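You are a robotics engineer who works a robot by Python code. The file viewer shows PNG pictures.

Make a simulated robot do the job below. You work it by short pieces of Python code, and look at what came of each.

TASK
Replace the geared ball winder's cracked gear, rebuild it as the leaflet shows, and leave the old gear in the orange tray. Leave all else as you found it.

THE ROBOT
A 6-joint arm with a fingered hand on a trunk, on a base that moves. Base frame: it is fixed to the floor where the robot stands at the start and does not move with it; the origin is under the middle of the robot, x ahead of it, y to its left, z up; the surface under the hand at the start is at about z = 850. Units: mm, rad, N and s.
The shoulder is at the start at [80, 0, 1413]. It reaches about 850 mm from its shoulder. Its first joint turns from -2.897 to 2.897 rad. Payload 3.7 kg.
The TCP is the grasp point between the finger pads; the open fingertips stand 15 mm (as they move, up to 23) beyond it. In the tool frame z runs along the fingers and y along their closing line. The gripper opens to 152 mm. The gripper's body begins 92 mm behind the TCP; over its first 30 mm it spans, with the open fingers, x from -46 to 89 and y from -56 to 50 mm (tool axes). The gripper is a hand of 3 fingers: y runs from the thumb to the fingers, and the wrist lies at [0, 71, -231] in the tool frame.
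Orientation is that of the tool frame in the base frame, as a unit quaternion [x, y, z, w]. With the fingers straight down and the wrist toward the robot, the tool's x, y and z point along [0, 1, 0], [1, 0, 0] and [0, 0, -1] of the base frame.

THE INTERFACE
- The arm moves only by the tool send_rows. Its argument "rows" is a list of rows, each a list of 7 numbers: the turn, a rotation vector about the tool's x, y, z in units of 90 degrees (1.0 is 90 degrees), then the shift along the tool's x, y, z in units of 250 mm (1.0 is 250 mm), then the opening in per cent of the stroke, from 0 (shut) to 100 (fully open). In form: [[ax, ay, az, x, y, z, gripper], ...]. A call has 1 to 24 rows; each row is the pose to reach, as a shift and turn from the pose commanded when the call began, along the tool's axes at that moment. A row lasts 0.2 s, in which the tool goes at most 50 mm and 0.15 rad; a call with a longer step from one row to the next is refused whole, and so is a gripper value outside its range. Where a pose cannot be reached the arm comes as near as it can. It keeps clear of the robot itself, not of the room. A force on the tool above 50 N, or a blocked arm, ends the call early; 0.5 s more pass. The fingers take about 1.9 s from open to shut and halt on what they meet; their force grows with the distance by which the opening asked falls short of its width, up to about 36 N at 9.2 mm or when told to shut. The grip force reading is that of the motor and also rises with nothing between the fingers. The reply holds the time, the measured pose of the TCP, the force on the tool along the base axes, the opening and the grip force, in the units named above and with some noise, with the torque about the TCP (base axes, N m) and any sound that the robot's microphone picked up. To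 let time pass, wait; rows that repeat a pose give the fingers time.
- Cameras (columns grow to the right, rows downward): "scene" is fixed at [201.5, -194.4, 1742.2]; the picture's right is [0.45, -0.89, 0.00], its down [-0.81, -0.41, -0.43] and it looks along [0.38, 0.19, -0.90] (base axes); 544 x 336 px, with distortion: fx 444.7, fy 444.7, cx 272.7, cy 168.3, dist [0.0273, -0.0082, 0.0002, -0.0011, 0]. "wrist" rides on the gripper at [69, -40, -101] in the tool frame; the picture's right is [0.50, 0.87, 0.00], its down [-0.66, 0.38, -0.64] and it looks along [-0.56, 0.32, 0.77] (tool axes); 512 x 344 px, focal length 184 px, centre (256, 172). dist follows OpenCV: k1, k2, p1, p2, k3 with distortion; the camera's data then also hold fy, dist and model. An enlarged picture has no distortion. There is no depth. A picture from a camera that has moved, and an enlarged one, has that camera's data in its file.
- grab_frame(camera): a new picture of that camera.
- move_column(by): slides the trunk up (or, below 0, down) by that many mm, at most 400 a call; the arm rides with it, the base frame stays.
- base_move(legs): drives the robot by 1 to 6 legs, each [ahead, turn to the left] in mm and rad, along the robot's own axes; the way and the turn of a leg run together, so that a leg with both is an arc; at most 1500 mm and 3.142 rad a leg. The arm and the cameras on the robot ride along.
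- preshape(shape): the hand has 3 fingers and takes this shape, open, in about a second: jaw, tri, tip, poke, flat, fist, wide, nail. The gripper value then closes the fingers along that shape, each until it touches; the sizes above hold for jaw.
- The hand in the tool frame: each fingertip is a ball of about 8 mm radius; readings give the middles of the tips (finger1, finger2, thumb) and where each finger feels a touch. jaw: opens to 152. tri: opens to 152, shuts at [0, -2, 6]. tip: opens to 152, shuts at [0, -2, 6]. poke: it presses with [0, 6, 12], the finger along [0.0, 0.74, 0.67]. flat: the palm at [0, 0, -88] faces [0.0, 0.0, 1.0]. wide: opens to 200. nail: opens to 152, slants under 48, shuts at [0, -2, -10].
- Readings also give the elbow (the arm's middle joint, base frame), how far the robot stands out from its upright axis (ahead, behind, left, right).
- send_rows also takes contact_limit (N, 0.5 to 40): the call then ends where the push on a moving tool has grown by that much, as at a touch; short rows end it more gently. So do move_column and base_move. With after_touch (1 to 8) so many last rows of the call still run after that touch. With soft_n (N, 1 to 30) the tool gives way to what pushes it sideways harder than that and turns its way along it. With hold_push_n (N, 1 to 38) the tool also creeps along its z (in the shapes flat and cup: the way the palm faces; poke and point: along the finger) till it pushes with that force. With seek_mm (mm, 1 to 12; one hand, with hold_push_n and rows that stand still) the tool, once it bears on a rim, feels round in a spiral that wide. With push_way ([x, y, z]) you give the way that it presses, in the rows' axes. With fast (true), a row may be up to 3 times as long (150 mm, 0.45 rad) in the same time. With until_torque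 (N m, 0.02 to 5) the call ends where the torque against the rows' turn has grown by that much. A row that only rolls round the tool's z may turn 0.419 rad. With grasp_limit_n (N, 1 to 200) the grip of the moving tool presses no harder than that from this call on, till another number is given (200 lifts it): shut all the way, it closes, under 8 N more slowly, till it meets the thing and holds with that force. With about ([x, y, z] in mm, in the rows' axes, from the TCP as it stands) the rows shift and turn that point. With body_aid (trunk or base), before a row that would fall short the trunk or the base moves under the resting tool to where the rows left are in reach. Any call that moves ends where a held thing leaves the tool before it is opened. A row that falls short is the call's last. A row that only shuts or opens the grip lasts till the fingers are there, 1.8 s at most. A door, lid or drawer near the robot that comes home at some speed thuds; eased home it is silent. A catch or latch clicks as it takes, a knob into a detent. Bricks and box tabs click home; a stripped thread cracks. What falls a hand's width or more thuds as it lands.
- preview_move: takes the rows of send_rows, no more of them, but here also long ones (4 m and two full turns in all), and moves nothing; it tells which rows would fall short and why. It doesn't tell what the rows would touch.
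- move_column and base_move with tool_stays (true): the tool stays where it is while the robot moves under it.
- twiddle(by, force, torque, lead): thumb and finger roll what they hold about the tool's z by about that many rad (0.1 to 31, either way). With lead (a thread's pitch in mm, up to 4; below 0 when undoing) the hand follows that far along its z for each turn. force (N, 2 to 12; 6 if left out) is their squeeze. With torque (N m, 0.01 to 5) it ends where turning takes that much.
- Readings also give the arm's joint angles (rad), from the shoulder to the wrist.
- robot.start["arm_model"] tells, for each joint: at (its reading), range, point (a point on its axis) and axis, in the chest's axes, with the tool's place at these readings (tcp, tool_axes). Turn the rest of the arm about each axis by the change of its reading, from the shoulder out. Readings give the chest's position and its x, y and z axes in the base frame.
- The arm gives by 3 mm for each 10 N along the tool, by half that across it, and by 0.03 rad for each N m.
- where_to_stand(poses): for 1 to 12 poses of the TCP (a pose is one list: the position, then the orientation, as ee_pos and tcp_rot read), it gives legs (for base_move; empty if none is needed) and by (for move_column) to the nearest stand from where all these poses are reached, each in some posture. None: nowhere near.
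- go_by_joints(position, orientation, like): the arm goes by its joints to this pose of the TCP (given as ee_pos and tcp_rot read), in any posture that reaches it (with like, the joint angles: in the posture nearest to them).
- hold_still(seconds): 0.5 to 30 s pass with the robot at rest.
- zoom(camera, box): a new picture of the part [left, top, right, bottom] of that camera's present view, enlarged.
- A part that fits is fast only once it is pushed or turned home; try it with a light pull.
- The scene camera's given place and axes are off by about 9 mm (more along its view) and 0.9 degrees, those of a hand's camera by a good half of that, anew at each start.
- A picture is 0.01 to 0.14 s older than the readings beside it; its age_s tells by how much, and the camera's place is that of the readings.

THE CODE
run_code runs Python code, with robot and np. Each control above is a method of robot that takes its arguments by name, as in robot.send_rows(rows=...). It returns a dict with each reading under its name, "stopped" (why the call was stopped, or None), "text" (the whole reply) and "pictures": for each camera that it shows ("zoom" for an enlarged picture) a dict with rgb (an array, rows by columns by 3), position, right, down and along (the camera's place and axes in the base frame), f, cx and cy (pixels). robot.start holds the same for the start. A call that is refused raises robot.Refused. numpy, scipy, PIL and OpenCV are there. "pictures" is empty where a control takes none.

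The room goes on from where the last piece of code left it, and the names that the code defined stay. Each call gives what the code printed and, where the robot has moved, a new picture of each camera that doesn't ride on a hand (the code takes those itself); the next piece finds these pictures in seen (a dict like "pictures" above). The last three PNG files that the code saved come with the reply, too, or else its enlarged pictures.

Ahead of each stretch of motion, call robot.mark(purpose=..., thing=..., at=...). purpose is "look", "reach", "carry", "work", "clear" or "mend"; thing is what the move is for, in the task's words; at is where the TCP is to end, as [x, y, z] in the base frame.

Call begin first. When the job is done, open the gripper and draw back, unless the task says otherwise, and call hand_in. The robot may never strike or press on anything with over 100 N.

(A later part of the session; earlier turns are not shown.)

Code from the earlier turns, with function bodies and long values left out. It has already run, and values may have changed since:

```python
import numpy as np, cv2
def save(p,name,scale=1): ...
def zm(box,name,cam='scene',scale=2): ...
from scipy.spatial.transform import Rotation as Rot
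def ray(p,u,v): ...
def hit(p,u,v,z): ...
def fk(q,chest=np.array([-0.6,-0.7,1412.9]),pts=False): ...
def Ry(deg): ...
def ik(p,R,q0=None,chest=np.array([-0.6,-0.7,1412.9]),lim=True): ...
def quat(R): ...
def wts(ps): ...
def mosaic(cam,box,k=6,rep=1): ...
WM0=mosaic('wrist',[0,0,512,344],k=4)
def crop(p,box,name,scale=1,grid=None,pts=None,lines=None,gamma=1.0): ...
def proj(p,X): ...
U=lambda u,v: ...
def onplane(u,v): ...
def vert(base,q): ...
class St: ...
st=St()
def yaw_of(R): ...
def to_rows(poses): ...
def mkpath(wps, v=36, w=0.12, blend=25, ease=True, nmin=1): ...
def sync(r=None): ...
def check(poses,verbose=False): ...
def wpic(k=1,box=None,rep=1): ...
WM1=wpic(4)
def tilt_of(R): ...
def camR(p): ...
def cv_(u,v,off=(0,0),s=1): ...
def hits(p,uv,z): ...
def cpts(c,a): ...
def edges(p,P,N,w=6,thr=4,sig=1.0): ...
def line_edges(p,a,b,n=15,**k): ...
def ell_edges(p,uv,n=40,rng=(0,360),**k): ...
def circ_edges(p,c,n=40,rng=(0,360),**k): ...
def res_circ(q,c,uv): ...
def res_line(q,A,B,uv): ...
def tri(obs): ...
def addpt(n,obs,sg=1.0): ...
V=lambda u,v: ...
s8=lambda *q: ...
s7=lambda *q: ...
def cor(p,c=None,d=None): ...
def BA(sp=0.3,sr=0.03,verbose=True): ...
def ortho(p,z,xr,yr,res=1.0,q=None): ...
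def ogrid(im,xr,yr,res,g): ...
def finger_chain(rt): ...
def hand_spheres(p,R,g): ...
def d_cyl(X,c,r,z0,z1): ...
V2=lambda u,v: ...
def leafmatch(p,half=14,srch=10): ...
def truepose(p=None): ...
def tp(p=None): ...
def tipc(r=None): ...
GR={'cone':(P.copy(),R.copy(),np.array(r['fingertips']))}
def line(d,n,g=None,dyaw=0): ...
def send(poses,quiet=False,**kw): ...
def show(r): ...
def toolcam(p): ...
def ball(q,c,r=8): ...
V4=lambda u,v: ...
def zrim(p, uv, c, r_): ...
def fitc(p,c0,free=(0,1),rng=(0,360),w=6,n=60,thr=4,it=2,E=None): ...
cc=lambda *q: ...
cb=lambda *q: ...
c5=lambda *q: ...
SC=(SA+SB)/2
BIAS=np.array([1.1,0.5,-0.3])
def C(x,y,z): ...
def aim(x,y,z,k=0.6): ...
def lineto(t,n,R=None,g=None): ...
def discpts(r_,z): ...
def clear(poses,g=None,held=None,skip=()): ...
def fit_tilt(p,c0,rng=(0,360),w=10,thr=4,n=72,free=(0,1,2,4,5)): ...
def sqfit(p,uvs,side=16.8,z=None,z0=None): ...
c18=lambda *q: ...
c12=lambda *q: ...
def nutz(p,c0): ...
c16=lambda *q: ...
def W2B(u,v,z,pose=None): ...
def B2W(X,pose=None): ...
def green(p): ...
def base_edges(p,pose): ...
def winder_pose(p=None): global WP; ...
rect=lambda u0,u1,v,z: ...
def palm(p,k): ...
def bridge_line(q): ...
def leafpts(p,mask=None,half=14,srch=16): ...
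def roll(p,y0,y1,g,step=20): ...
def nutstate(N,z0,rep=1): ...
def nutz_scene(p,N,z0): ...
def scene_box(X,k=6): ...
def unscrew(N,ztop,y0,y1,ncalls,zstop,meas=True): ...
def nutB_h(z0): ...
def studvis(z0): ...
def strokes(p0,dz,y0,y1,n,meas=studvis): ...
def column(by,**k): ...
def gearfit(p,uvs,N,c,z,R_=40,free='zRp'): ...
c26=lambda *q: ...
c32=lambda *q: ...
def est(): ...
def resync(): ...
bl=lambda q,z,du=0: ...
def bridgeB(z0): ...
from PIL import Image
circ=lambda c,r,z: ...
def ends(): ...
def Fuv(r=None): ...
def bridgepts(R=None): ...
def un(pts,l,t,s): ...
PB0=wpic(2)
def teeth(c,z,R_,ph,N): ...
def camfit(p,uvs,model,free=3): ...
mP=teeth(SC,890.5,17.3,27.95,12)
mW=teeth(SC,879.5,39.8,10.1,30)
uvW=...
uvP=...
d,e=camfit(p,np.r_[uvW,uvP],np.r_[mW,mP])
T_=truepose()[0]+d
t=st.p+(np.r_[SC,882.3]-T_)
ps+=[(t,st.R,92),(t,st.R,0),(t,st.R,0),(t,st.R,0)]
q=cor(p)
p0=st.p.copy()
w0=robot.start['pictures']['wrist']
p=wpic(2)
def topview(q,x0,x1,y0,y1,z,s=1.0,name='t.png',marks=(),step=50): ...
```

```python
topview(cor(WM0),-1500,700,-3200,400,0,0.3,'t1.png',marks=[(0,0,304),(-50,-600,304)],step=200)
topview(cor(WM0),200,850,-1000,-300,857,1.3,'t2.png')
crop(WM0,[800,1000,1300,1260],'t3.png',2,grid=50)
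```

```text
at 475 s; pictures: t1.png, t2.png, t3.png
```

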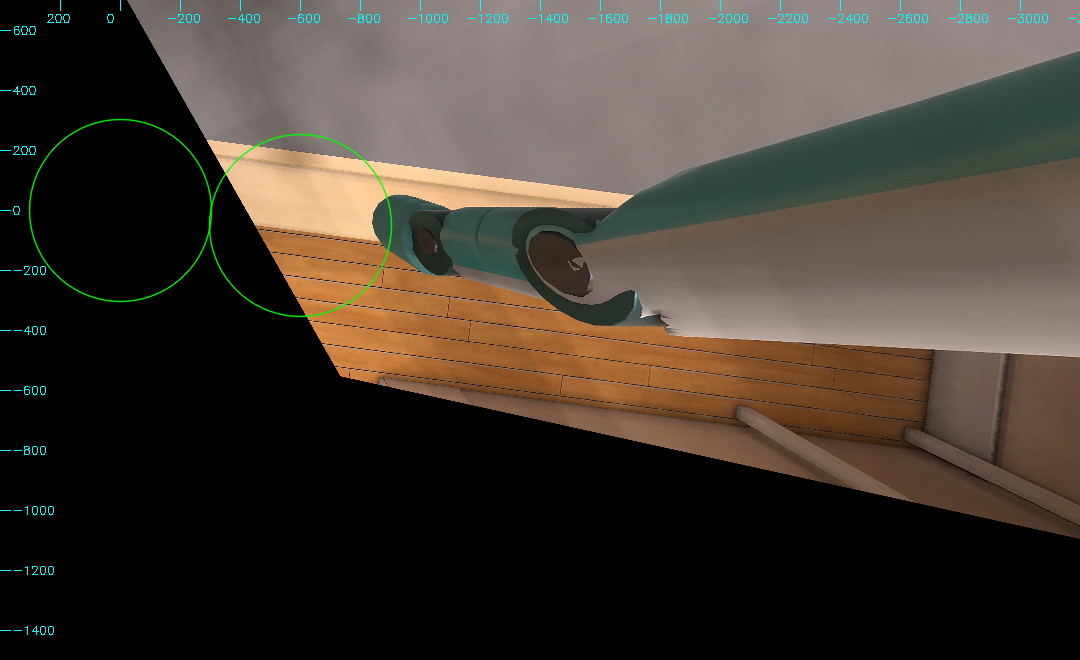

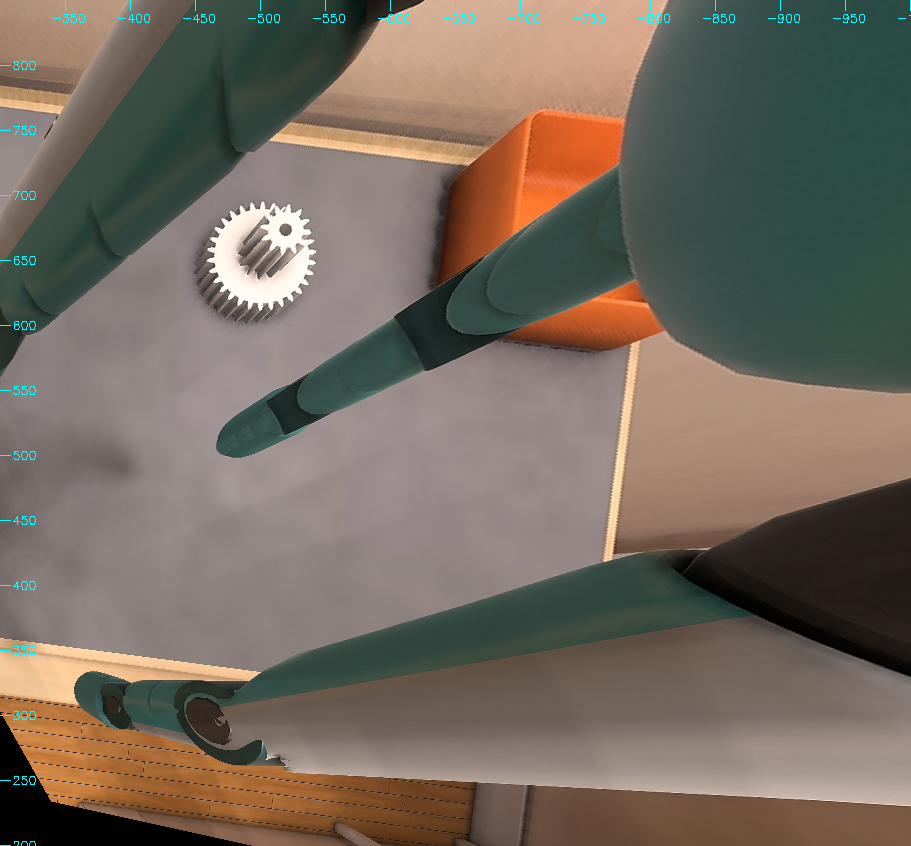

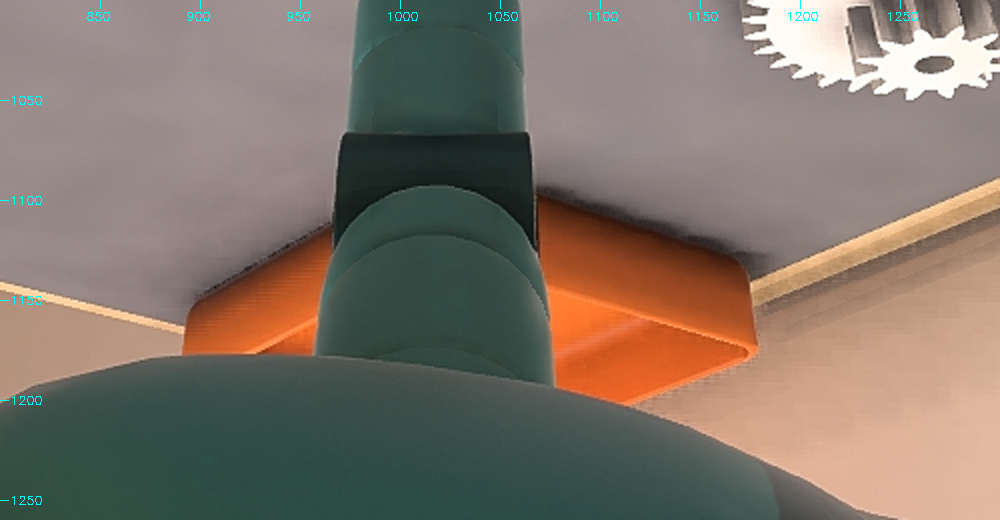

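```python
def ikb(p,R,base,chz,q0=None):
    Rb=Rot.from_euler('z',base[2],degrees=True).as_matrix()
    return ik(Rb.T@(np.array(p)-[base[0],base[1],0]),Rb.T@R,q0 if q0 is not None else np.array([0,1.0,0,0.6,-0.3,-1.7,-2.5]),np.array([0,0,chz]))
e1=np.array([np.cos(np.radians(-7)),np.sin(np.radians(-7))]); e2=np.array([-e1[1],e1[0]])
for Xp,Yp in [(0,-560),(20,-560),(20,-620)]:
  b=np.r_[Xp*e1+Yp*e2,-10]; print('base',b)
  for chz in (1150,1200,1250,1300):
    out=[]
    for P,yw in [((647,-708,868),155),((640,-700,868),155),((647,-708,925),155),((640,-489,880),165),((640,-489,925),165)]:
        qq,e=ikb(P,Ry(yw),b,chz); out.append('%.0f(q3 %.2f q5 %.2f q6 %.2f)'%(e,qq[3],qq[5],qq[6]))
    print(chz,*out)
print(finger_chain(44),finger_chain(50))
qq=lambda yw:Rot.from_matrix(Ry(yw)).as_quat().tolist()
print(robot.where_to_stand(poses=[[647,-708,868,*qq(155)],[647,-708,920,*qq(155)],[640,-489,880,*qq(165)],[640,-489,925,*qq(165)]])['text'])
```

```text
base [ -68.25 -555.83  -10.  ]
1150 0(q3 0.78 q5 -1.25 q6 -2.90) 0(q3 0.88 q5 -1.30 q6 -2.89) 0(q3 0.81 q5 -1.36 q6 -2.92) 0(q3 0.93 q5 -1.39 q6 -2.75) 0(q3 0.95 q5 -1.47 q6 -2.77)
1200 0(q3 0.70 q5 -1.12 q6 -2.87) 0(q3 0.81 q5 -1.18 q6 -2.87) 0(q3 0.79 q5 -1.26 q6 -2.90) 0(q3 0.88 q5 -1.27 q6 -2.71) 0(q3 0.93 q5 -1.38 q6 -2.74)
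1250 0(q3 0.50 q5 -0.93 q6 -2.83) 0(q3 0.66 q5 -1.01 q6 -2.84) 0(q3 0.71 q5 -1.14 q6 -2.88) 0(q3 0.76 q5 -1.13 q6 -2.67) 0(q3 0.87 q5 -1.26 q6 -2.71)
1300 7(q3 0.24 q5 -0.68 q6 -2.75) 1(q3 0.24 q5 -0.70 q6 -2.74) 0(q3 0.54 q5 -0.96 q6 -2.84) 0(q3 0.54 q5 -0.93 q6 -2.59) 0(q3 0.75 q5 -1.11 q6 -2.66)
base [ -48.4  -558.26  -10.  ]
1150 0(q3 0.99 q5 -1.36 q6 -2.92) 0(q3 1.06 q5 -1.40 q6 -2.91) 0(q3 1.01 q5 -1.47 q6 -2.94) 0(q3 1.10 q5 -1.48 q6 -2.76) 0(q3 1.11 q5 -1.57 q6 -2.79)
1200 0(q3 0.93 q5 -1.24 q6 -2.90) 0(q3 1.01 q5 -1.28 q6 -2.89) 0(q3 1.00 q5 -1.38 q6 -2.92) 0(q3 1.05 q5 -1.37 q6 -2.73) 0(q3 1.10 q5 -1.47 q6 -2.76)
1250 0(q3 0.81 q5 -1.09 q6 -2.87) 0(q3 0.90 q5 -1.14 q6 -2.87) 0(q3 0.94 q5 -1.26 q6 -2.90) 0(q3 0.96 q5 -1.24 q6 -2.69) 0(q3 1.05 q5 -1.36 q6 -2.73)
1300 0(q3 0.59 q5 -0.89 q6 -2.82) 0(q3 0.72 q5 -0.96 q6 -2.82) 0(q3 0.83 q5 -1.11 q6 -2.87) 0(q3 0.81 q5 -1.08 q6 -2.63) 0(q3 0.95 q5 -1.22 q6 -2.68)
base [ -55.71 -617.82  -10.  ]
1150 0(q3 1.00 q5 -1.39 q6 -2.82) 0(q3 1.07 q5 -1.42 q6 -2.82) 0(q3 1.02 q5 -1.50 q6 -2.85) 0(q3 0.92 q5 -1.41 q6 -2.65) 0(q3 0.93 q5 -1.49 q6 -2.68)
1200 0(q3 0.94 q5 -1.26 q6 -2.79) 0(q3 1.01 q5 -1.30 q6 -2.79) 0(q3 1.01 q5 -1.40 q6 -2.83) 0(q3 0.86 q5 -1.30 q6 -2.61) 0(q3 0.91 q5 -1.40 q6 -2.64)
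1250 0(q3 0.82 q5 -1.12 q6 -2.76) 0(q3 0.90 q5 -1.16 q6 -2.75) 0(q3 0.95 q5 -1.28 q6 -2.80) 0(q3 0.74 q5 -1.15 q6 -2.55) 0(q3 0.85 q5 -1.28 q6 -2.60)
1300 0(q3 0.61 q5 -0.92 q6 -2.69) 0(q3 0.72 q5 -0.98 q6 -2.70) 0(q3 0.84 q5 -1.14 q6 -2.76) 0(q3 0.49 q5 -0.95 q6 -2.45) 0(q3 0.72 q5 -1.14 q6 -2.54)
[[ 37.   -90.  ]
 [ 66.03 -43.29]
 [ 51.69 -12.46]
 [ 44.     6.  ]] [[ 37.   -90.  ]
 [ 68.3  -44.78]
 [ 57.56 -12.52]
 [ 50.     6.  ]]
legs: [[0.0, -1.571], [600.0, 0.0], [0.0, 1.571]]
by: -300.0
at 475 s; pictures: scene
```

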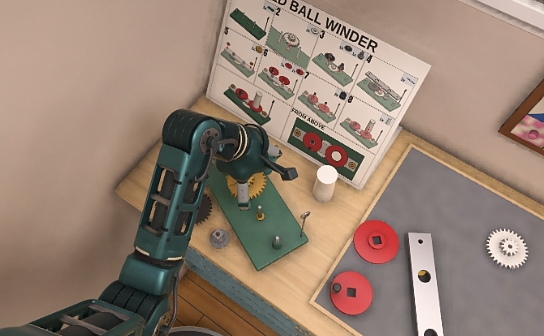

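```python
ps=mkpath([(C(492,10,1088),146,0)],v=40); check(ps); r=send(ps)
HOME=dict(xyh=r['robot x, y, heading'],p=st.p.copy(),R=st.R.copy(),ee=np.array(r['ee_pos']))
robot.mark(purpose='carry',thing='cracked gear',at=[647,-708,875])
r=robot.base_move(legs=[[0,float(np.radians(-96.3))],[585,0],[0,float(np.radians(86.3))]]); st.r=r; print(r['text'])
p=wpic(2); Image.fromarray(p['rgb']).save('w.png')
```

```text
rows 5 ik err 0.0 q5min -1.95 q6min -2.73 q3min 1.86
every row is in reach
fingertips at the last pose, as now bent (base frame): [[451.0, -9.0, 1082.0], [494.0, 55.0, 1082.0], [527.0, -14.0, 1082.0]]
t 476.4 pos [489.4, 10.4, 1088.8] yaw 146.3 F [-0.3, -0.6, -0.7] T [-0.05, -0.01, 0.0] w 72.4 gf 11.6 tips [[38.1, 21.2, 6.2], [-39.3, 22.3, 5.7], [0.2, -43.9, 5.7]] q [2.11, -0.483, -1.948, -2.731] chz 1412.8
   | touch: [[34.9, 19.0, 6.6], [-34.3, 19.5, 5.5], [0.2, -40.0, 6.1]]
time: 488.1
ee_pos: [416.2, -676.7, 1085.8]
tcp_rot: [-0.386, 0.922, -0.002, 0.001]
wrist_force: [0.4, -0.5, -0.1]
ft_torque: [0.03, 0.05, -0.01]
grip_width: 72.0
gripper_force: 11.8
shape: jaw
fingertips: [[38.1, 21.2, 6.2], [-37.9, 22.2, 6.1], [0.2, -43.9, 5.7]]
touch: [[34.0, 19.3, 6.4], [-34.8, 19.9, 6.0], [-0.1, -40.2, 6.7]]
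joint angles: [-0.143, 0.443, 0.0, 2.107, -0.482, -1.944, -2.73]
elbow: [192.1, -617.1, 1120.3]
trunk travel left (down, up): [-772.0, 68.0]
robot x, y, heading: [-64.7, -595.2, -0.181]
stands out: [562.0, 268.0, 304.0, 304.0]
chest position: [-65.3, -596.1, 1412.2]
chest axes: [[0.9824, -0.1869, -0.0001], [0.1869, 0.9824, 0.0], [0.0001, 0.0, 1.0]]
at 488 s; pictures: scene, w.png
```

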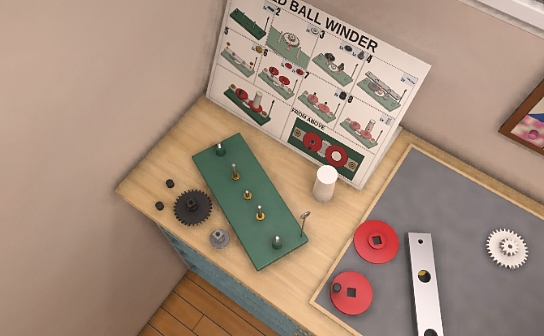

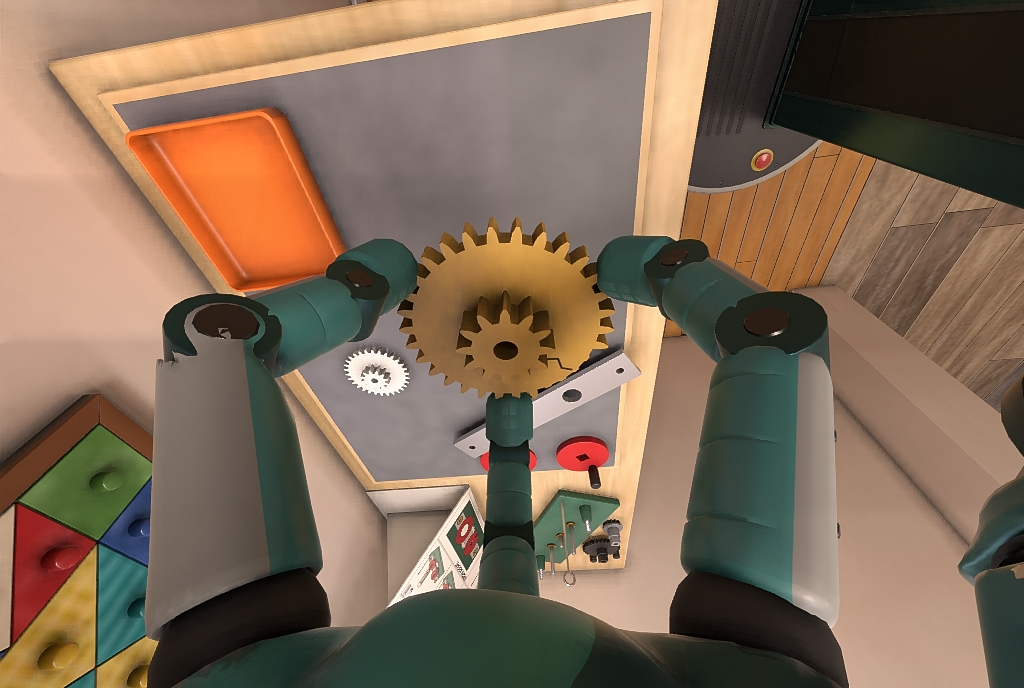

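```python
WT=wpic(4); q=cor(WT)
crop(WT,[200,170,760,640],'a.png',2,grid=50)
crop(WT,[650,660,860,820],'b.png',5,grid=20,lines=[proj(q,circ((640.0,-488.9),39.8,865.8)),proj(q,circ((640.0,-488.9),4.5,877))])
topview(q,500,800,-850,-420,879,2.4,'c.png',step=20)
tp()
```

```text
true [ 417.94 -675.24 1085.72] yaw 135.55 z-axis [ 0.21 -0.12] true-cmd [ -72.96 -684.74   -2.58] true-ee [ 1.74  1.46 -0.08]
at 488 s; pictures: a.png, b.png, c.png
```

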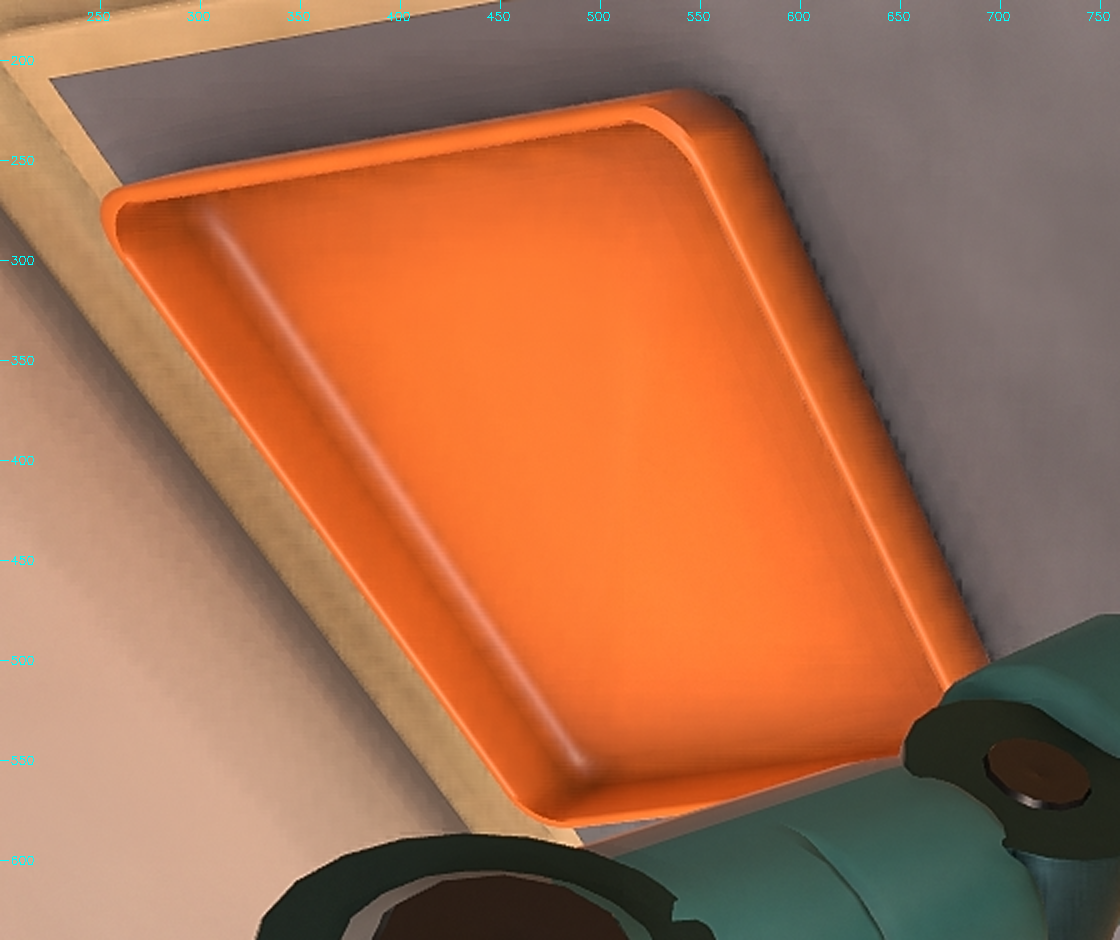

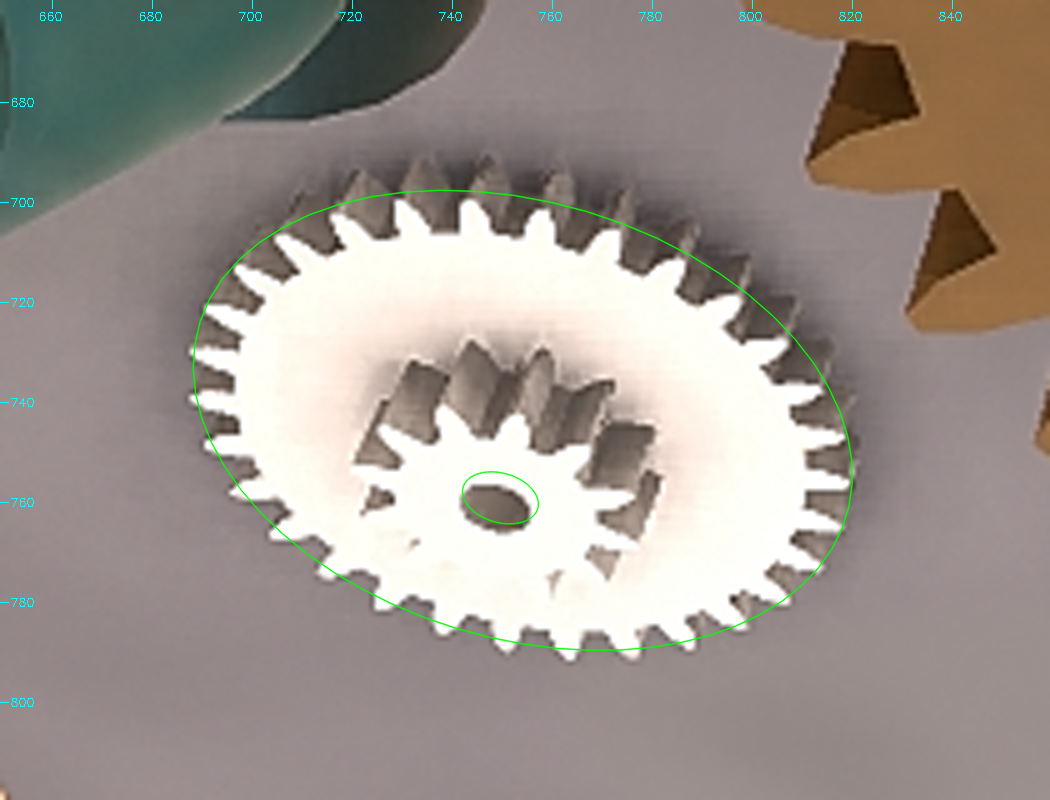

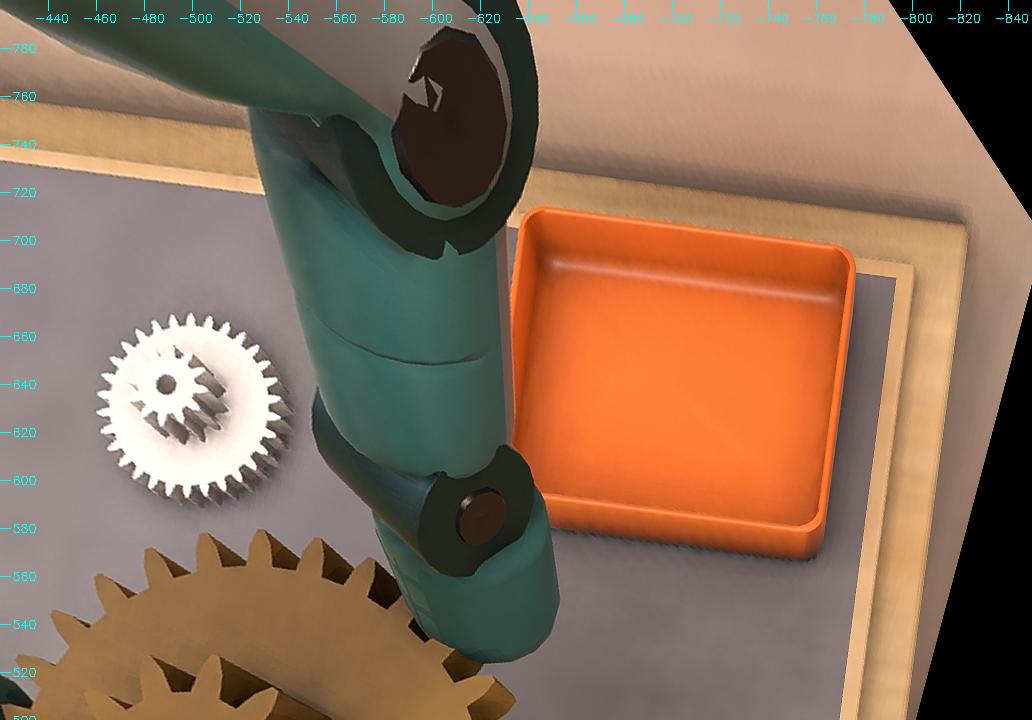

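```python
def check(poses,verbose=False):
    q=np.array(st.r['joint angles']); ch=np.array(st.r['chest position']); ax_=np.array(st.r['chest axes']); hd=np.degrees(np.arctan2(ax_[0,1],ax_[0,0])); worst=0; Q=[]
    for p,R,g in poses:
        q,e=ikb(p,R,(ch[0],ch[1],hd),ch[2],q); worst=max(worst,e); Q.append(q)
        if verbose: print(p,'%.0f'%yaw_of(R),q,'%.1f'%e)
    Q=np.array(Q); print('rows',len(poses),'ik err %.1f'%worst,'q5min %.2f q6min %.2f q3min %.2f'%(Q[:,5].min(),Q[:,6].min(),Q[:,3].min()))
st.R=Ry(135.35); st.p=est()-BIAS+[0,0,1]
ps=mkpath([(C(646,-700,1088),143,0)],v=36); check(ps); print(robot.preview_move(rows=to_rows(ps))['text'])
r=send(ps,quiet=True)
r=column(-165); tp()
p=wpic(3); q=cor(p); P_=truepose()[0]
topview(q,560,740,-800,-600,879,4,'c.png',step=20,marks=[(646,-700,2),(P_[0],P_[1],40)])
Image.fromarray(p['rgb']).resize((1024,688),Image.LANCZOS).save('w.png')
```

```text
rows 8 ik err 0.0 q5min -1.92 q6min -2.72 q3min 0.79
every row is in reach
fingertips at the last pose, as now bent (base frame): [[605.0, -718.0, 1083.0], [650.0, -657.0, 1083.0], [680.0, -727.0, 1083.0]]
t 492.8 pos [644.5, -700.2, 925.8] yaw 143.2 F [0.4, 0.2, -0.9] T [0.01, 0.0, -0.02] w 71.9 gf 11.8 tips [[38.1, 21.2, 6.2], [-37.9, 22.2, 6.1], [0.2, -43.9, 5.7]] q [0.798, -0.374, -1.26, -2.576] chz 1247.3
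   | touch: [[35.0, 18.7, 5.9], [-35.4, 18.9, 6.2], [-0.1, -39.8, 6.0]]
true [ 644.46 -699.76  924.63] yaw 143.09 z-axis [ 0.3  -0.38] true-cmd [-0.44  0.74  1.33] true-ee [-0.04  0.44 -1.17]
at 493 s; pictures: scene, c.png, w.png
```

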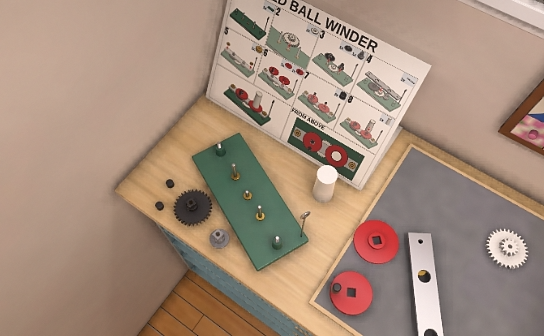

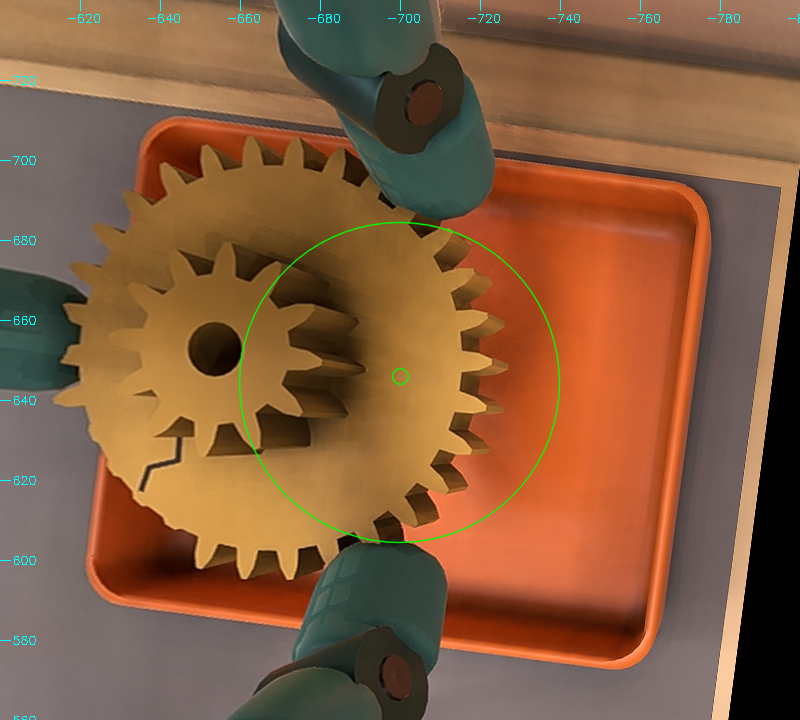

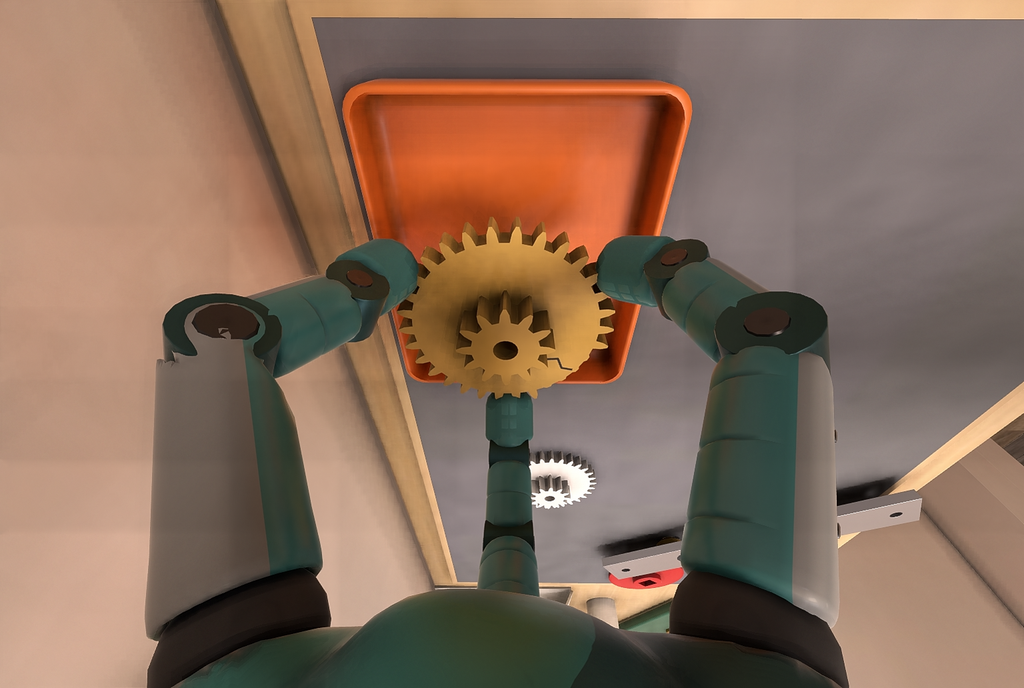

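```python
t=aim(642.6,-702,874)
ps=mkpath([(np.r_[t[:2],895],None,0)],v=15); r=send(ps,quiet=True)
r=send([(np.r_[t[:2],z],st.R,0) for z in np.arange(892,868,-3)],contact_limit=2.5); tp(); Fuv()
p=wpic(2); Image.fromarray(p['rgb']).save('w.png')
```

```text
t 496.1 pos [642.3, -702.5, 876.8] yaw 143.2 F [0.9, -1.4, 0.0] T [0.02, 0.02, 0.01] w 72.0 gf 11.8 tips [[38.1, 21.2, 6.2], [-37.9, 22.2, 6.1], [0.2, -43.9, 5.7]] q [0.709, -0.389, -1.138, -2.529] chz 1247.2
   | touch: [[34.1, 18.6, 5.2], [-35.0, 19.7, 6.1], [0.4, -40.0, 5.5]]
   | stopped in row 8: the force on the tool changed by as much as was asked; the commanded pose now lies on the row's line, as far along as the tool got
true [ 641.94 -702.43  876.81] yaw 143.18 z-axis [ 0.31 -0.32] true-cmd [-0.48  0.22 -0.04] true-ee [-0.36  0.07  0.01]
Fuvz [-0.71 -1.51  0.  ] Tuvz [ 0.03 -0.01  0.01]
at 496 s; pictures: scene, w.png
```

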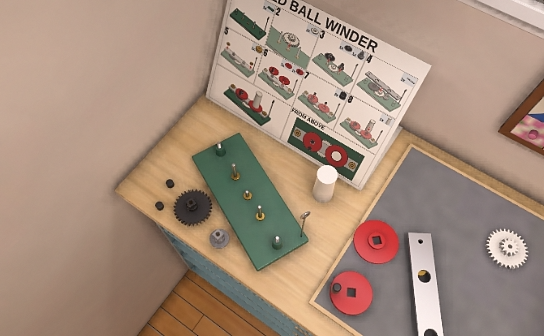

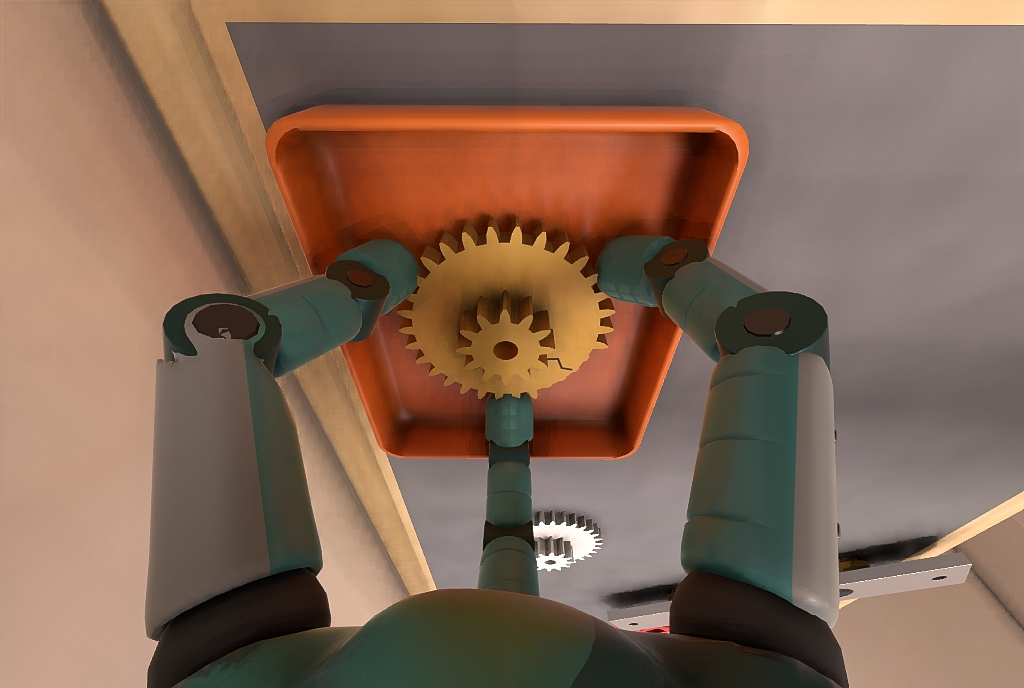

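```python
NG=np.array([640.0,-488.9])
s=mosaic('scene',[453,215,544,275],k=6,rep=3); q=cor(s)
topview(q,NG[0]-48,NG[0]+48,NG[1]-48,NG[1]+48,865.8,10,'a.png',step=20)
def phase(p,c,z,R_,N,dr=1.8,sign=1,arc=None):
    q=cor(p); A=np.radians(np.arange(0,360,0.5)); im=p['rgb'].astype(np.float32).mean(2); V=0
    for rr in (R_-dr-0.5,R_-dr,R_-dr+0.5):
        uv=proj(q,np.c_[c[0]+rr*np.cos(A),c[1]+rr*np.sin(A),np.full(len(A),z)]).astype(np.float32)
        V=V+cv2.remap(im,uv[:,:1],uv[:,1:],cv2.INTER_LINEAR)[:,0]
    m=np.ones(len(A),bool) if arc is None else ((np.degrees(A)-arc[0])%360<(arc[1]-arc[0]))
    V=sign*(V-V[m].mean()); Z=(V*np.exp(1j*N*A))[m].mean(); return (np.degrees(np.angle(Z))/N)%(360/N),abs(Z)/3
print('wheel',phase(s,NG,865.8,39.8,30),'pinion',phase(s,NG,877,17.3,12))
crop(s,[150,40,480,350],'b.png',3,grid=50,gamma=2.0)
```

```text
wheel (np.float64(10.582988035599014), np.float64(40.15097800757048)) pinion (np.float64(22.891542492671995), np.float64(23.493874383096855))
at 496 s; pictures: a.png, b.png
```

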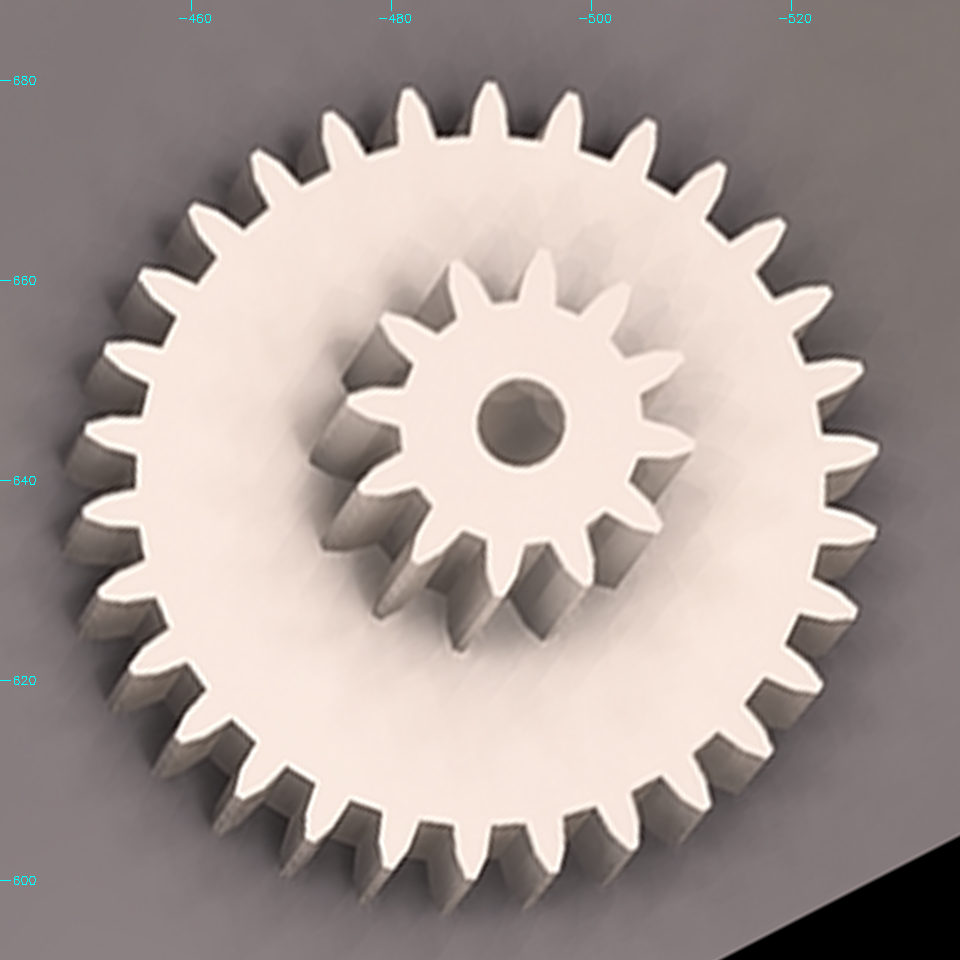

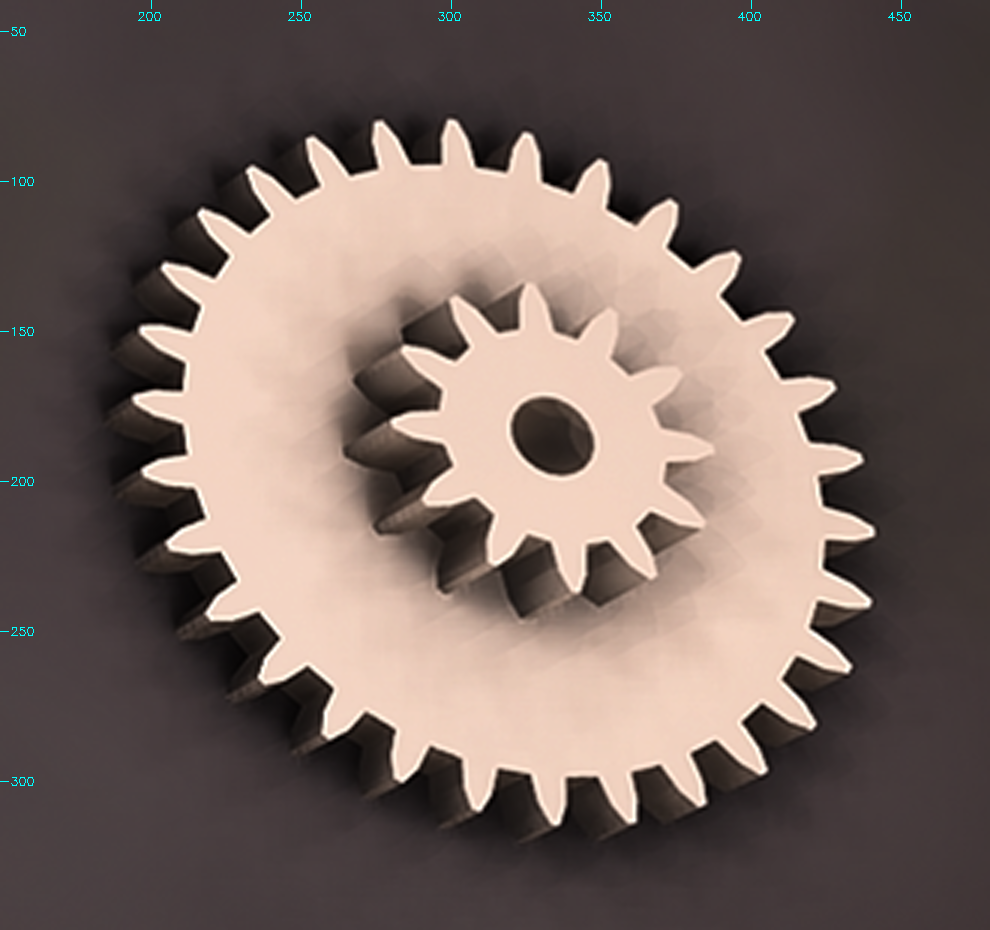

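```python
robot.mark(purpose='clear',thing='cracked gear',at=[642,-702,925])
r=send([(st.p,st.R,81),(st.p,st.R,81)],quiet=True)
ps=mkpath([(st.p+[0,0,46],None,81)],v=20); r=send(ps,quiet=True)
pt=wpic(2); Image.fromarray(pt['rgb']).save('t.png')
robot.mark(purpose='reach',thing='new gear',at=[*NG,881])
ps=mkpath([(C(641,-540,925),155,44),(C(*NG,915),157.8,40),(C(*NG,900),157.8,40)],v=34,blend=15); check(ps)
r=send(ps); tp()
p=wpic(4,[180,80,330,215]); q=cor(p)
nW=teeth(NG,865.8,39.8,10.6,30); nP=teeth(NG,877,17.3,22.8,12)
crop(p,[0,0,600,540],'w.png',1.8,grid=50,gamma=2,pts=np.r_[proj(q,nW),proj(q,nP)])
```

```text
rows 9 ik err 0.0 q5min -1.32 q6min -2.58 q3min 0.68
t 500.9 pos [639.5, -489.7, 898.3] yaw 157.7 F [0.2, -0.2, -0.1] T [0.0, 0.02, 0.02] w 38.8 gf 0.1 tips [[21.5, 11.6, 5.5], [-21.7, 13.1, 4.5], [0.2, -25.3, 5.2]] q [0.695, -0.438, -1.206, -2.454] chz 1247.2
true [ 639.18 -489.75  896.59] yaw 157.60 z-axis [ 0.04 -0.36] true-cmd [ 0.28 -0.35 -3.71] true-ee [-0.32 -0.05 -1.71]
at 501 s; pictures: scene, t.png, w.png
```

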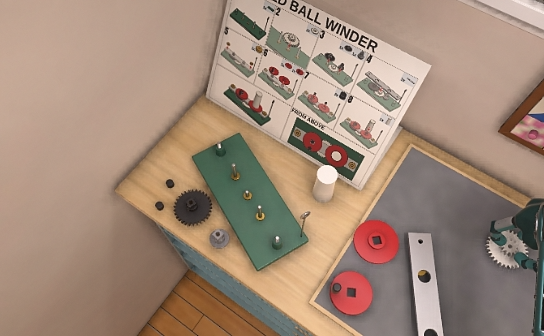

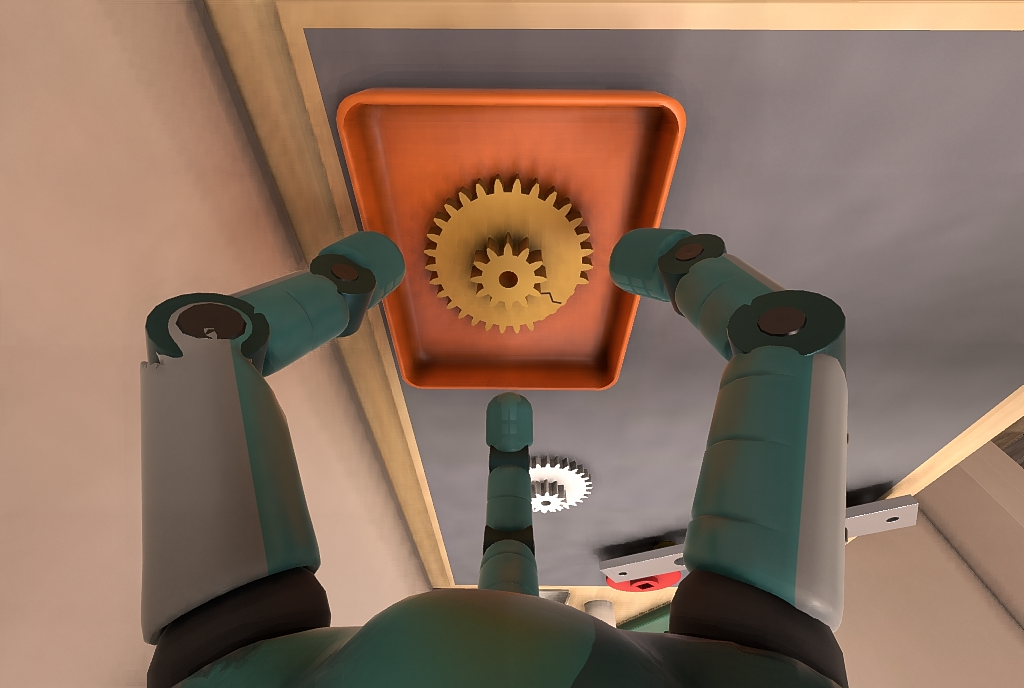

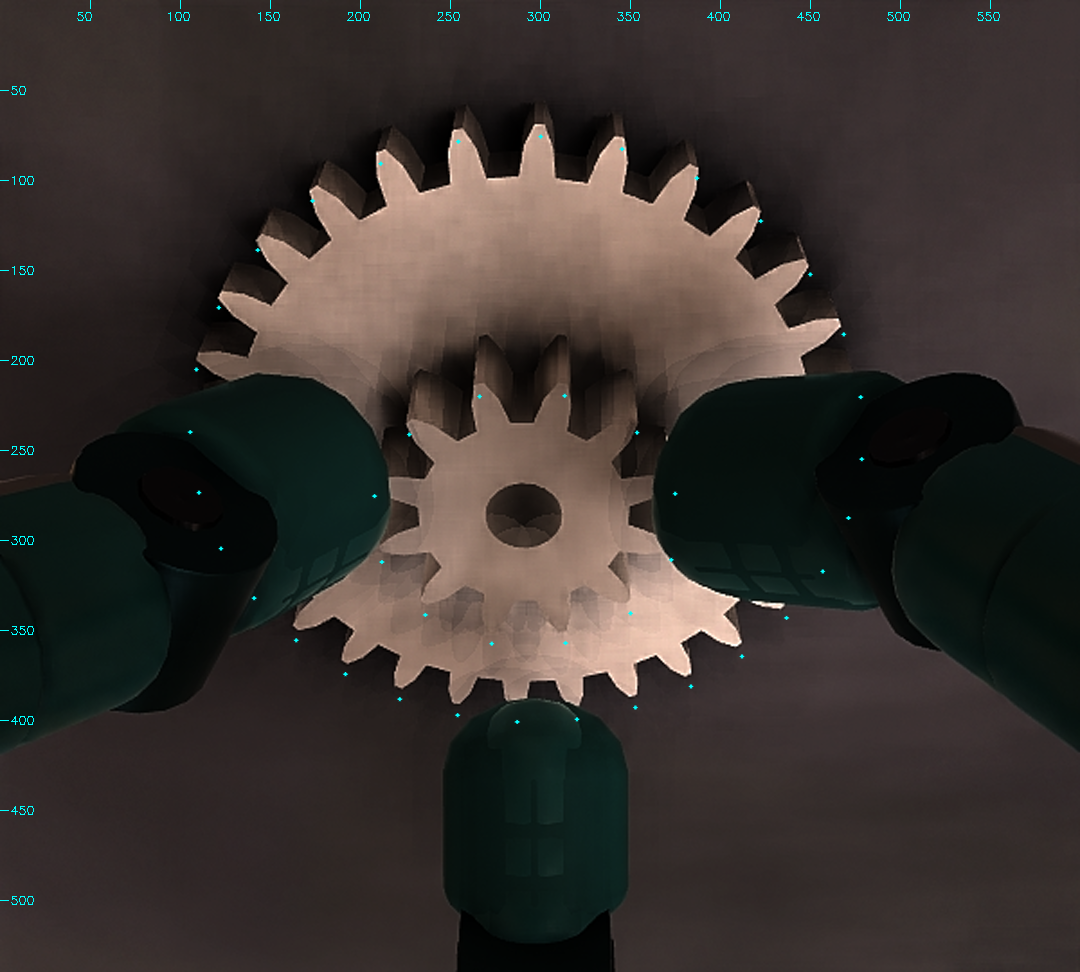

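```python
uvW=un([(196,357),(219,296),(257,239),(312,188),(380,150),(458,128),(540,124),(621,136),(695,166),(759,209),(807,264),(840,325),(296,627),(345,661),(399,687),(457,703),(578,706),(635,695),(690,675),(740,645)],0,0,1.8)
uvP=un([(479,383),(564,382),(409,420),(636,418),(426,599),(629,598)],0,0,1.8)
d,e=camfit(p,np.r_[uvW,uvP],np.r_[nW,nP]); T_=truepose()[0]+d; print(d,e,T_,camfit(p,uvW,nW),camfit(p,uvP,nP))
t=st.p+(np.r_[NG,881]-T_); print(t)
r=send([(np.r_[t[:2],z],st.R,42) for z in np.r_[t[2]+12,t[2]+7,np.arange(t[2]+4,t[2]-5,-1.5)]],contact_limit=1.5); tp(); Fuv()
```

```text
[-0.16  0.65  1.68] 0.5716037239931473 [ 639.03 -489.1   898.27] (array([-0.17,  0.66,  1.59]), 0.5532335124644147) (array([-0.08,  0.3 ,  2.46]), 0.33303387482865193)
[ 639.87 -489.2   883.03]
t 502.9 pos [639.3, -489.1, 881.7] yaw 157.7 F [0.6, 0.1, 0.2] T [0.02, -0.02, 0.01] w 40.8 gf 0.2 tips [[25.6, 14.7, 6.2], [-24.9, 14.7, 5.7], [-0.4, -29.2, 5.9]] q [0.634, -0.449, -1.148, -2.424] chz 1247.2
   | touch: [-, [-22.5, 15.4, 16.0], -]
   | stopped in row 8: the force on the tool changed by as much as was asked; the commanded pose now lies on the row's line, as far along as the tool got
true [ 640.64 -488.12  880.9 ] yaw 157.58 z-axis [ 0.11 -0.35] true-cmd [ 0.76  1.09 -0.8 ] true-ee [ 1.34  0.98 -0.8 ]
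Fuvz [ 0.4  -0.45  0.2 ] Tuvz [-0.01 -0.03  0.01]
at 503 s; pictures: scene
```

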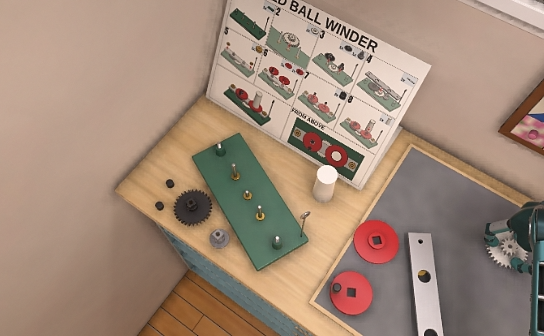

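```python
p1=st.p+[0,0,0.6]
r=send([(p1,st.R,42),(p1,st.R,0),(p1,st.R,0),(p1,st.R,0),(p1,st.R,0)],grasp_limit_n=7); tp(); Fuv()
p=wpic(4,[180,80,330,215]); q=cor(p)
crop(p,[0,0,600,540],'w.png',1.8,grid=50,gamma=1.3,pts=np.r_[proj(q,nW),proj(q,nP)])
```

```text
t 504.6 pos [638.5, -489.2, 881.4] yaw 157.7 F [0.0, -0.7, -0.1] T [0.0, -0.02, -0.01] w 28.6 gf 7.6 tips [[19.1, 11.2, 4.3], [-20.4, 11.0, 5.2], [0.1, -21.7, 6.3]] q [0.637, -0.449, -1.152, -2.426] chz 1247.2
   | mean force: [-0.21, -0.04, -0.19]
   | touch: [[16.8, 6.3, 5.9], [-16.3, 7.4, 6.1], [0.1, -15.4, 5.7]]
true [ 640.3  -488.89  882.55] yaw 157.66 z-axis [ 0.15 -0.38] true-cmd [0.42 0.32 0.25] true-ee [1.8  0.31 1.15]
Fuvz [-0.15  0.16 -0.19] Tuvz [-0.02 -0.01 -0.01]
at 505 s; pictures: scene, w.png
```

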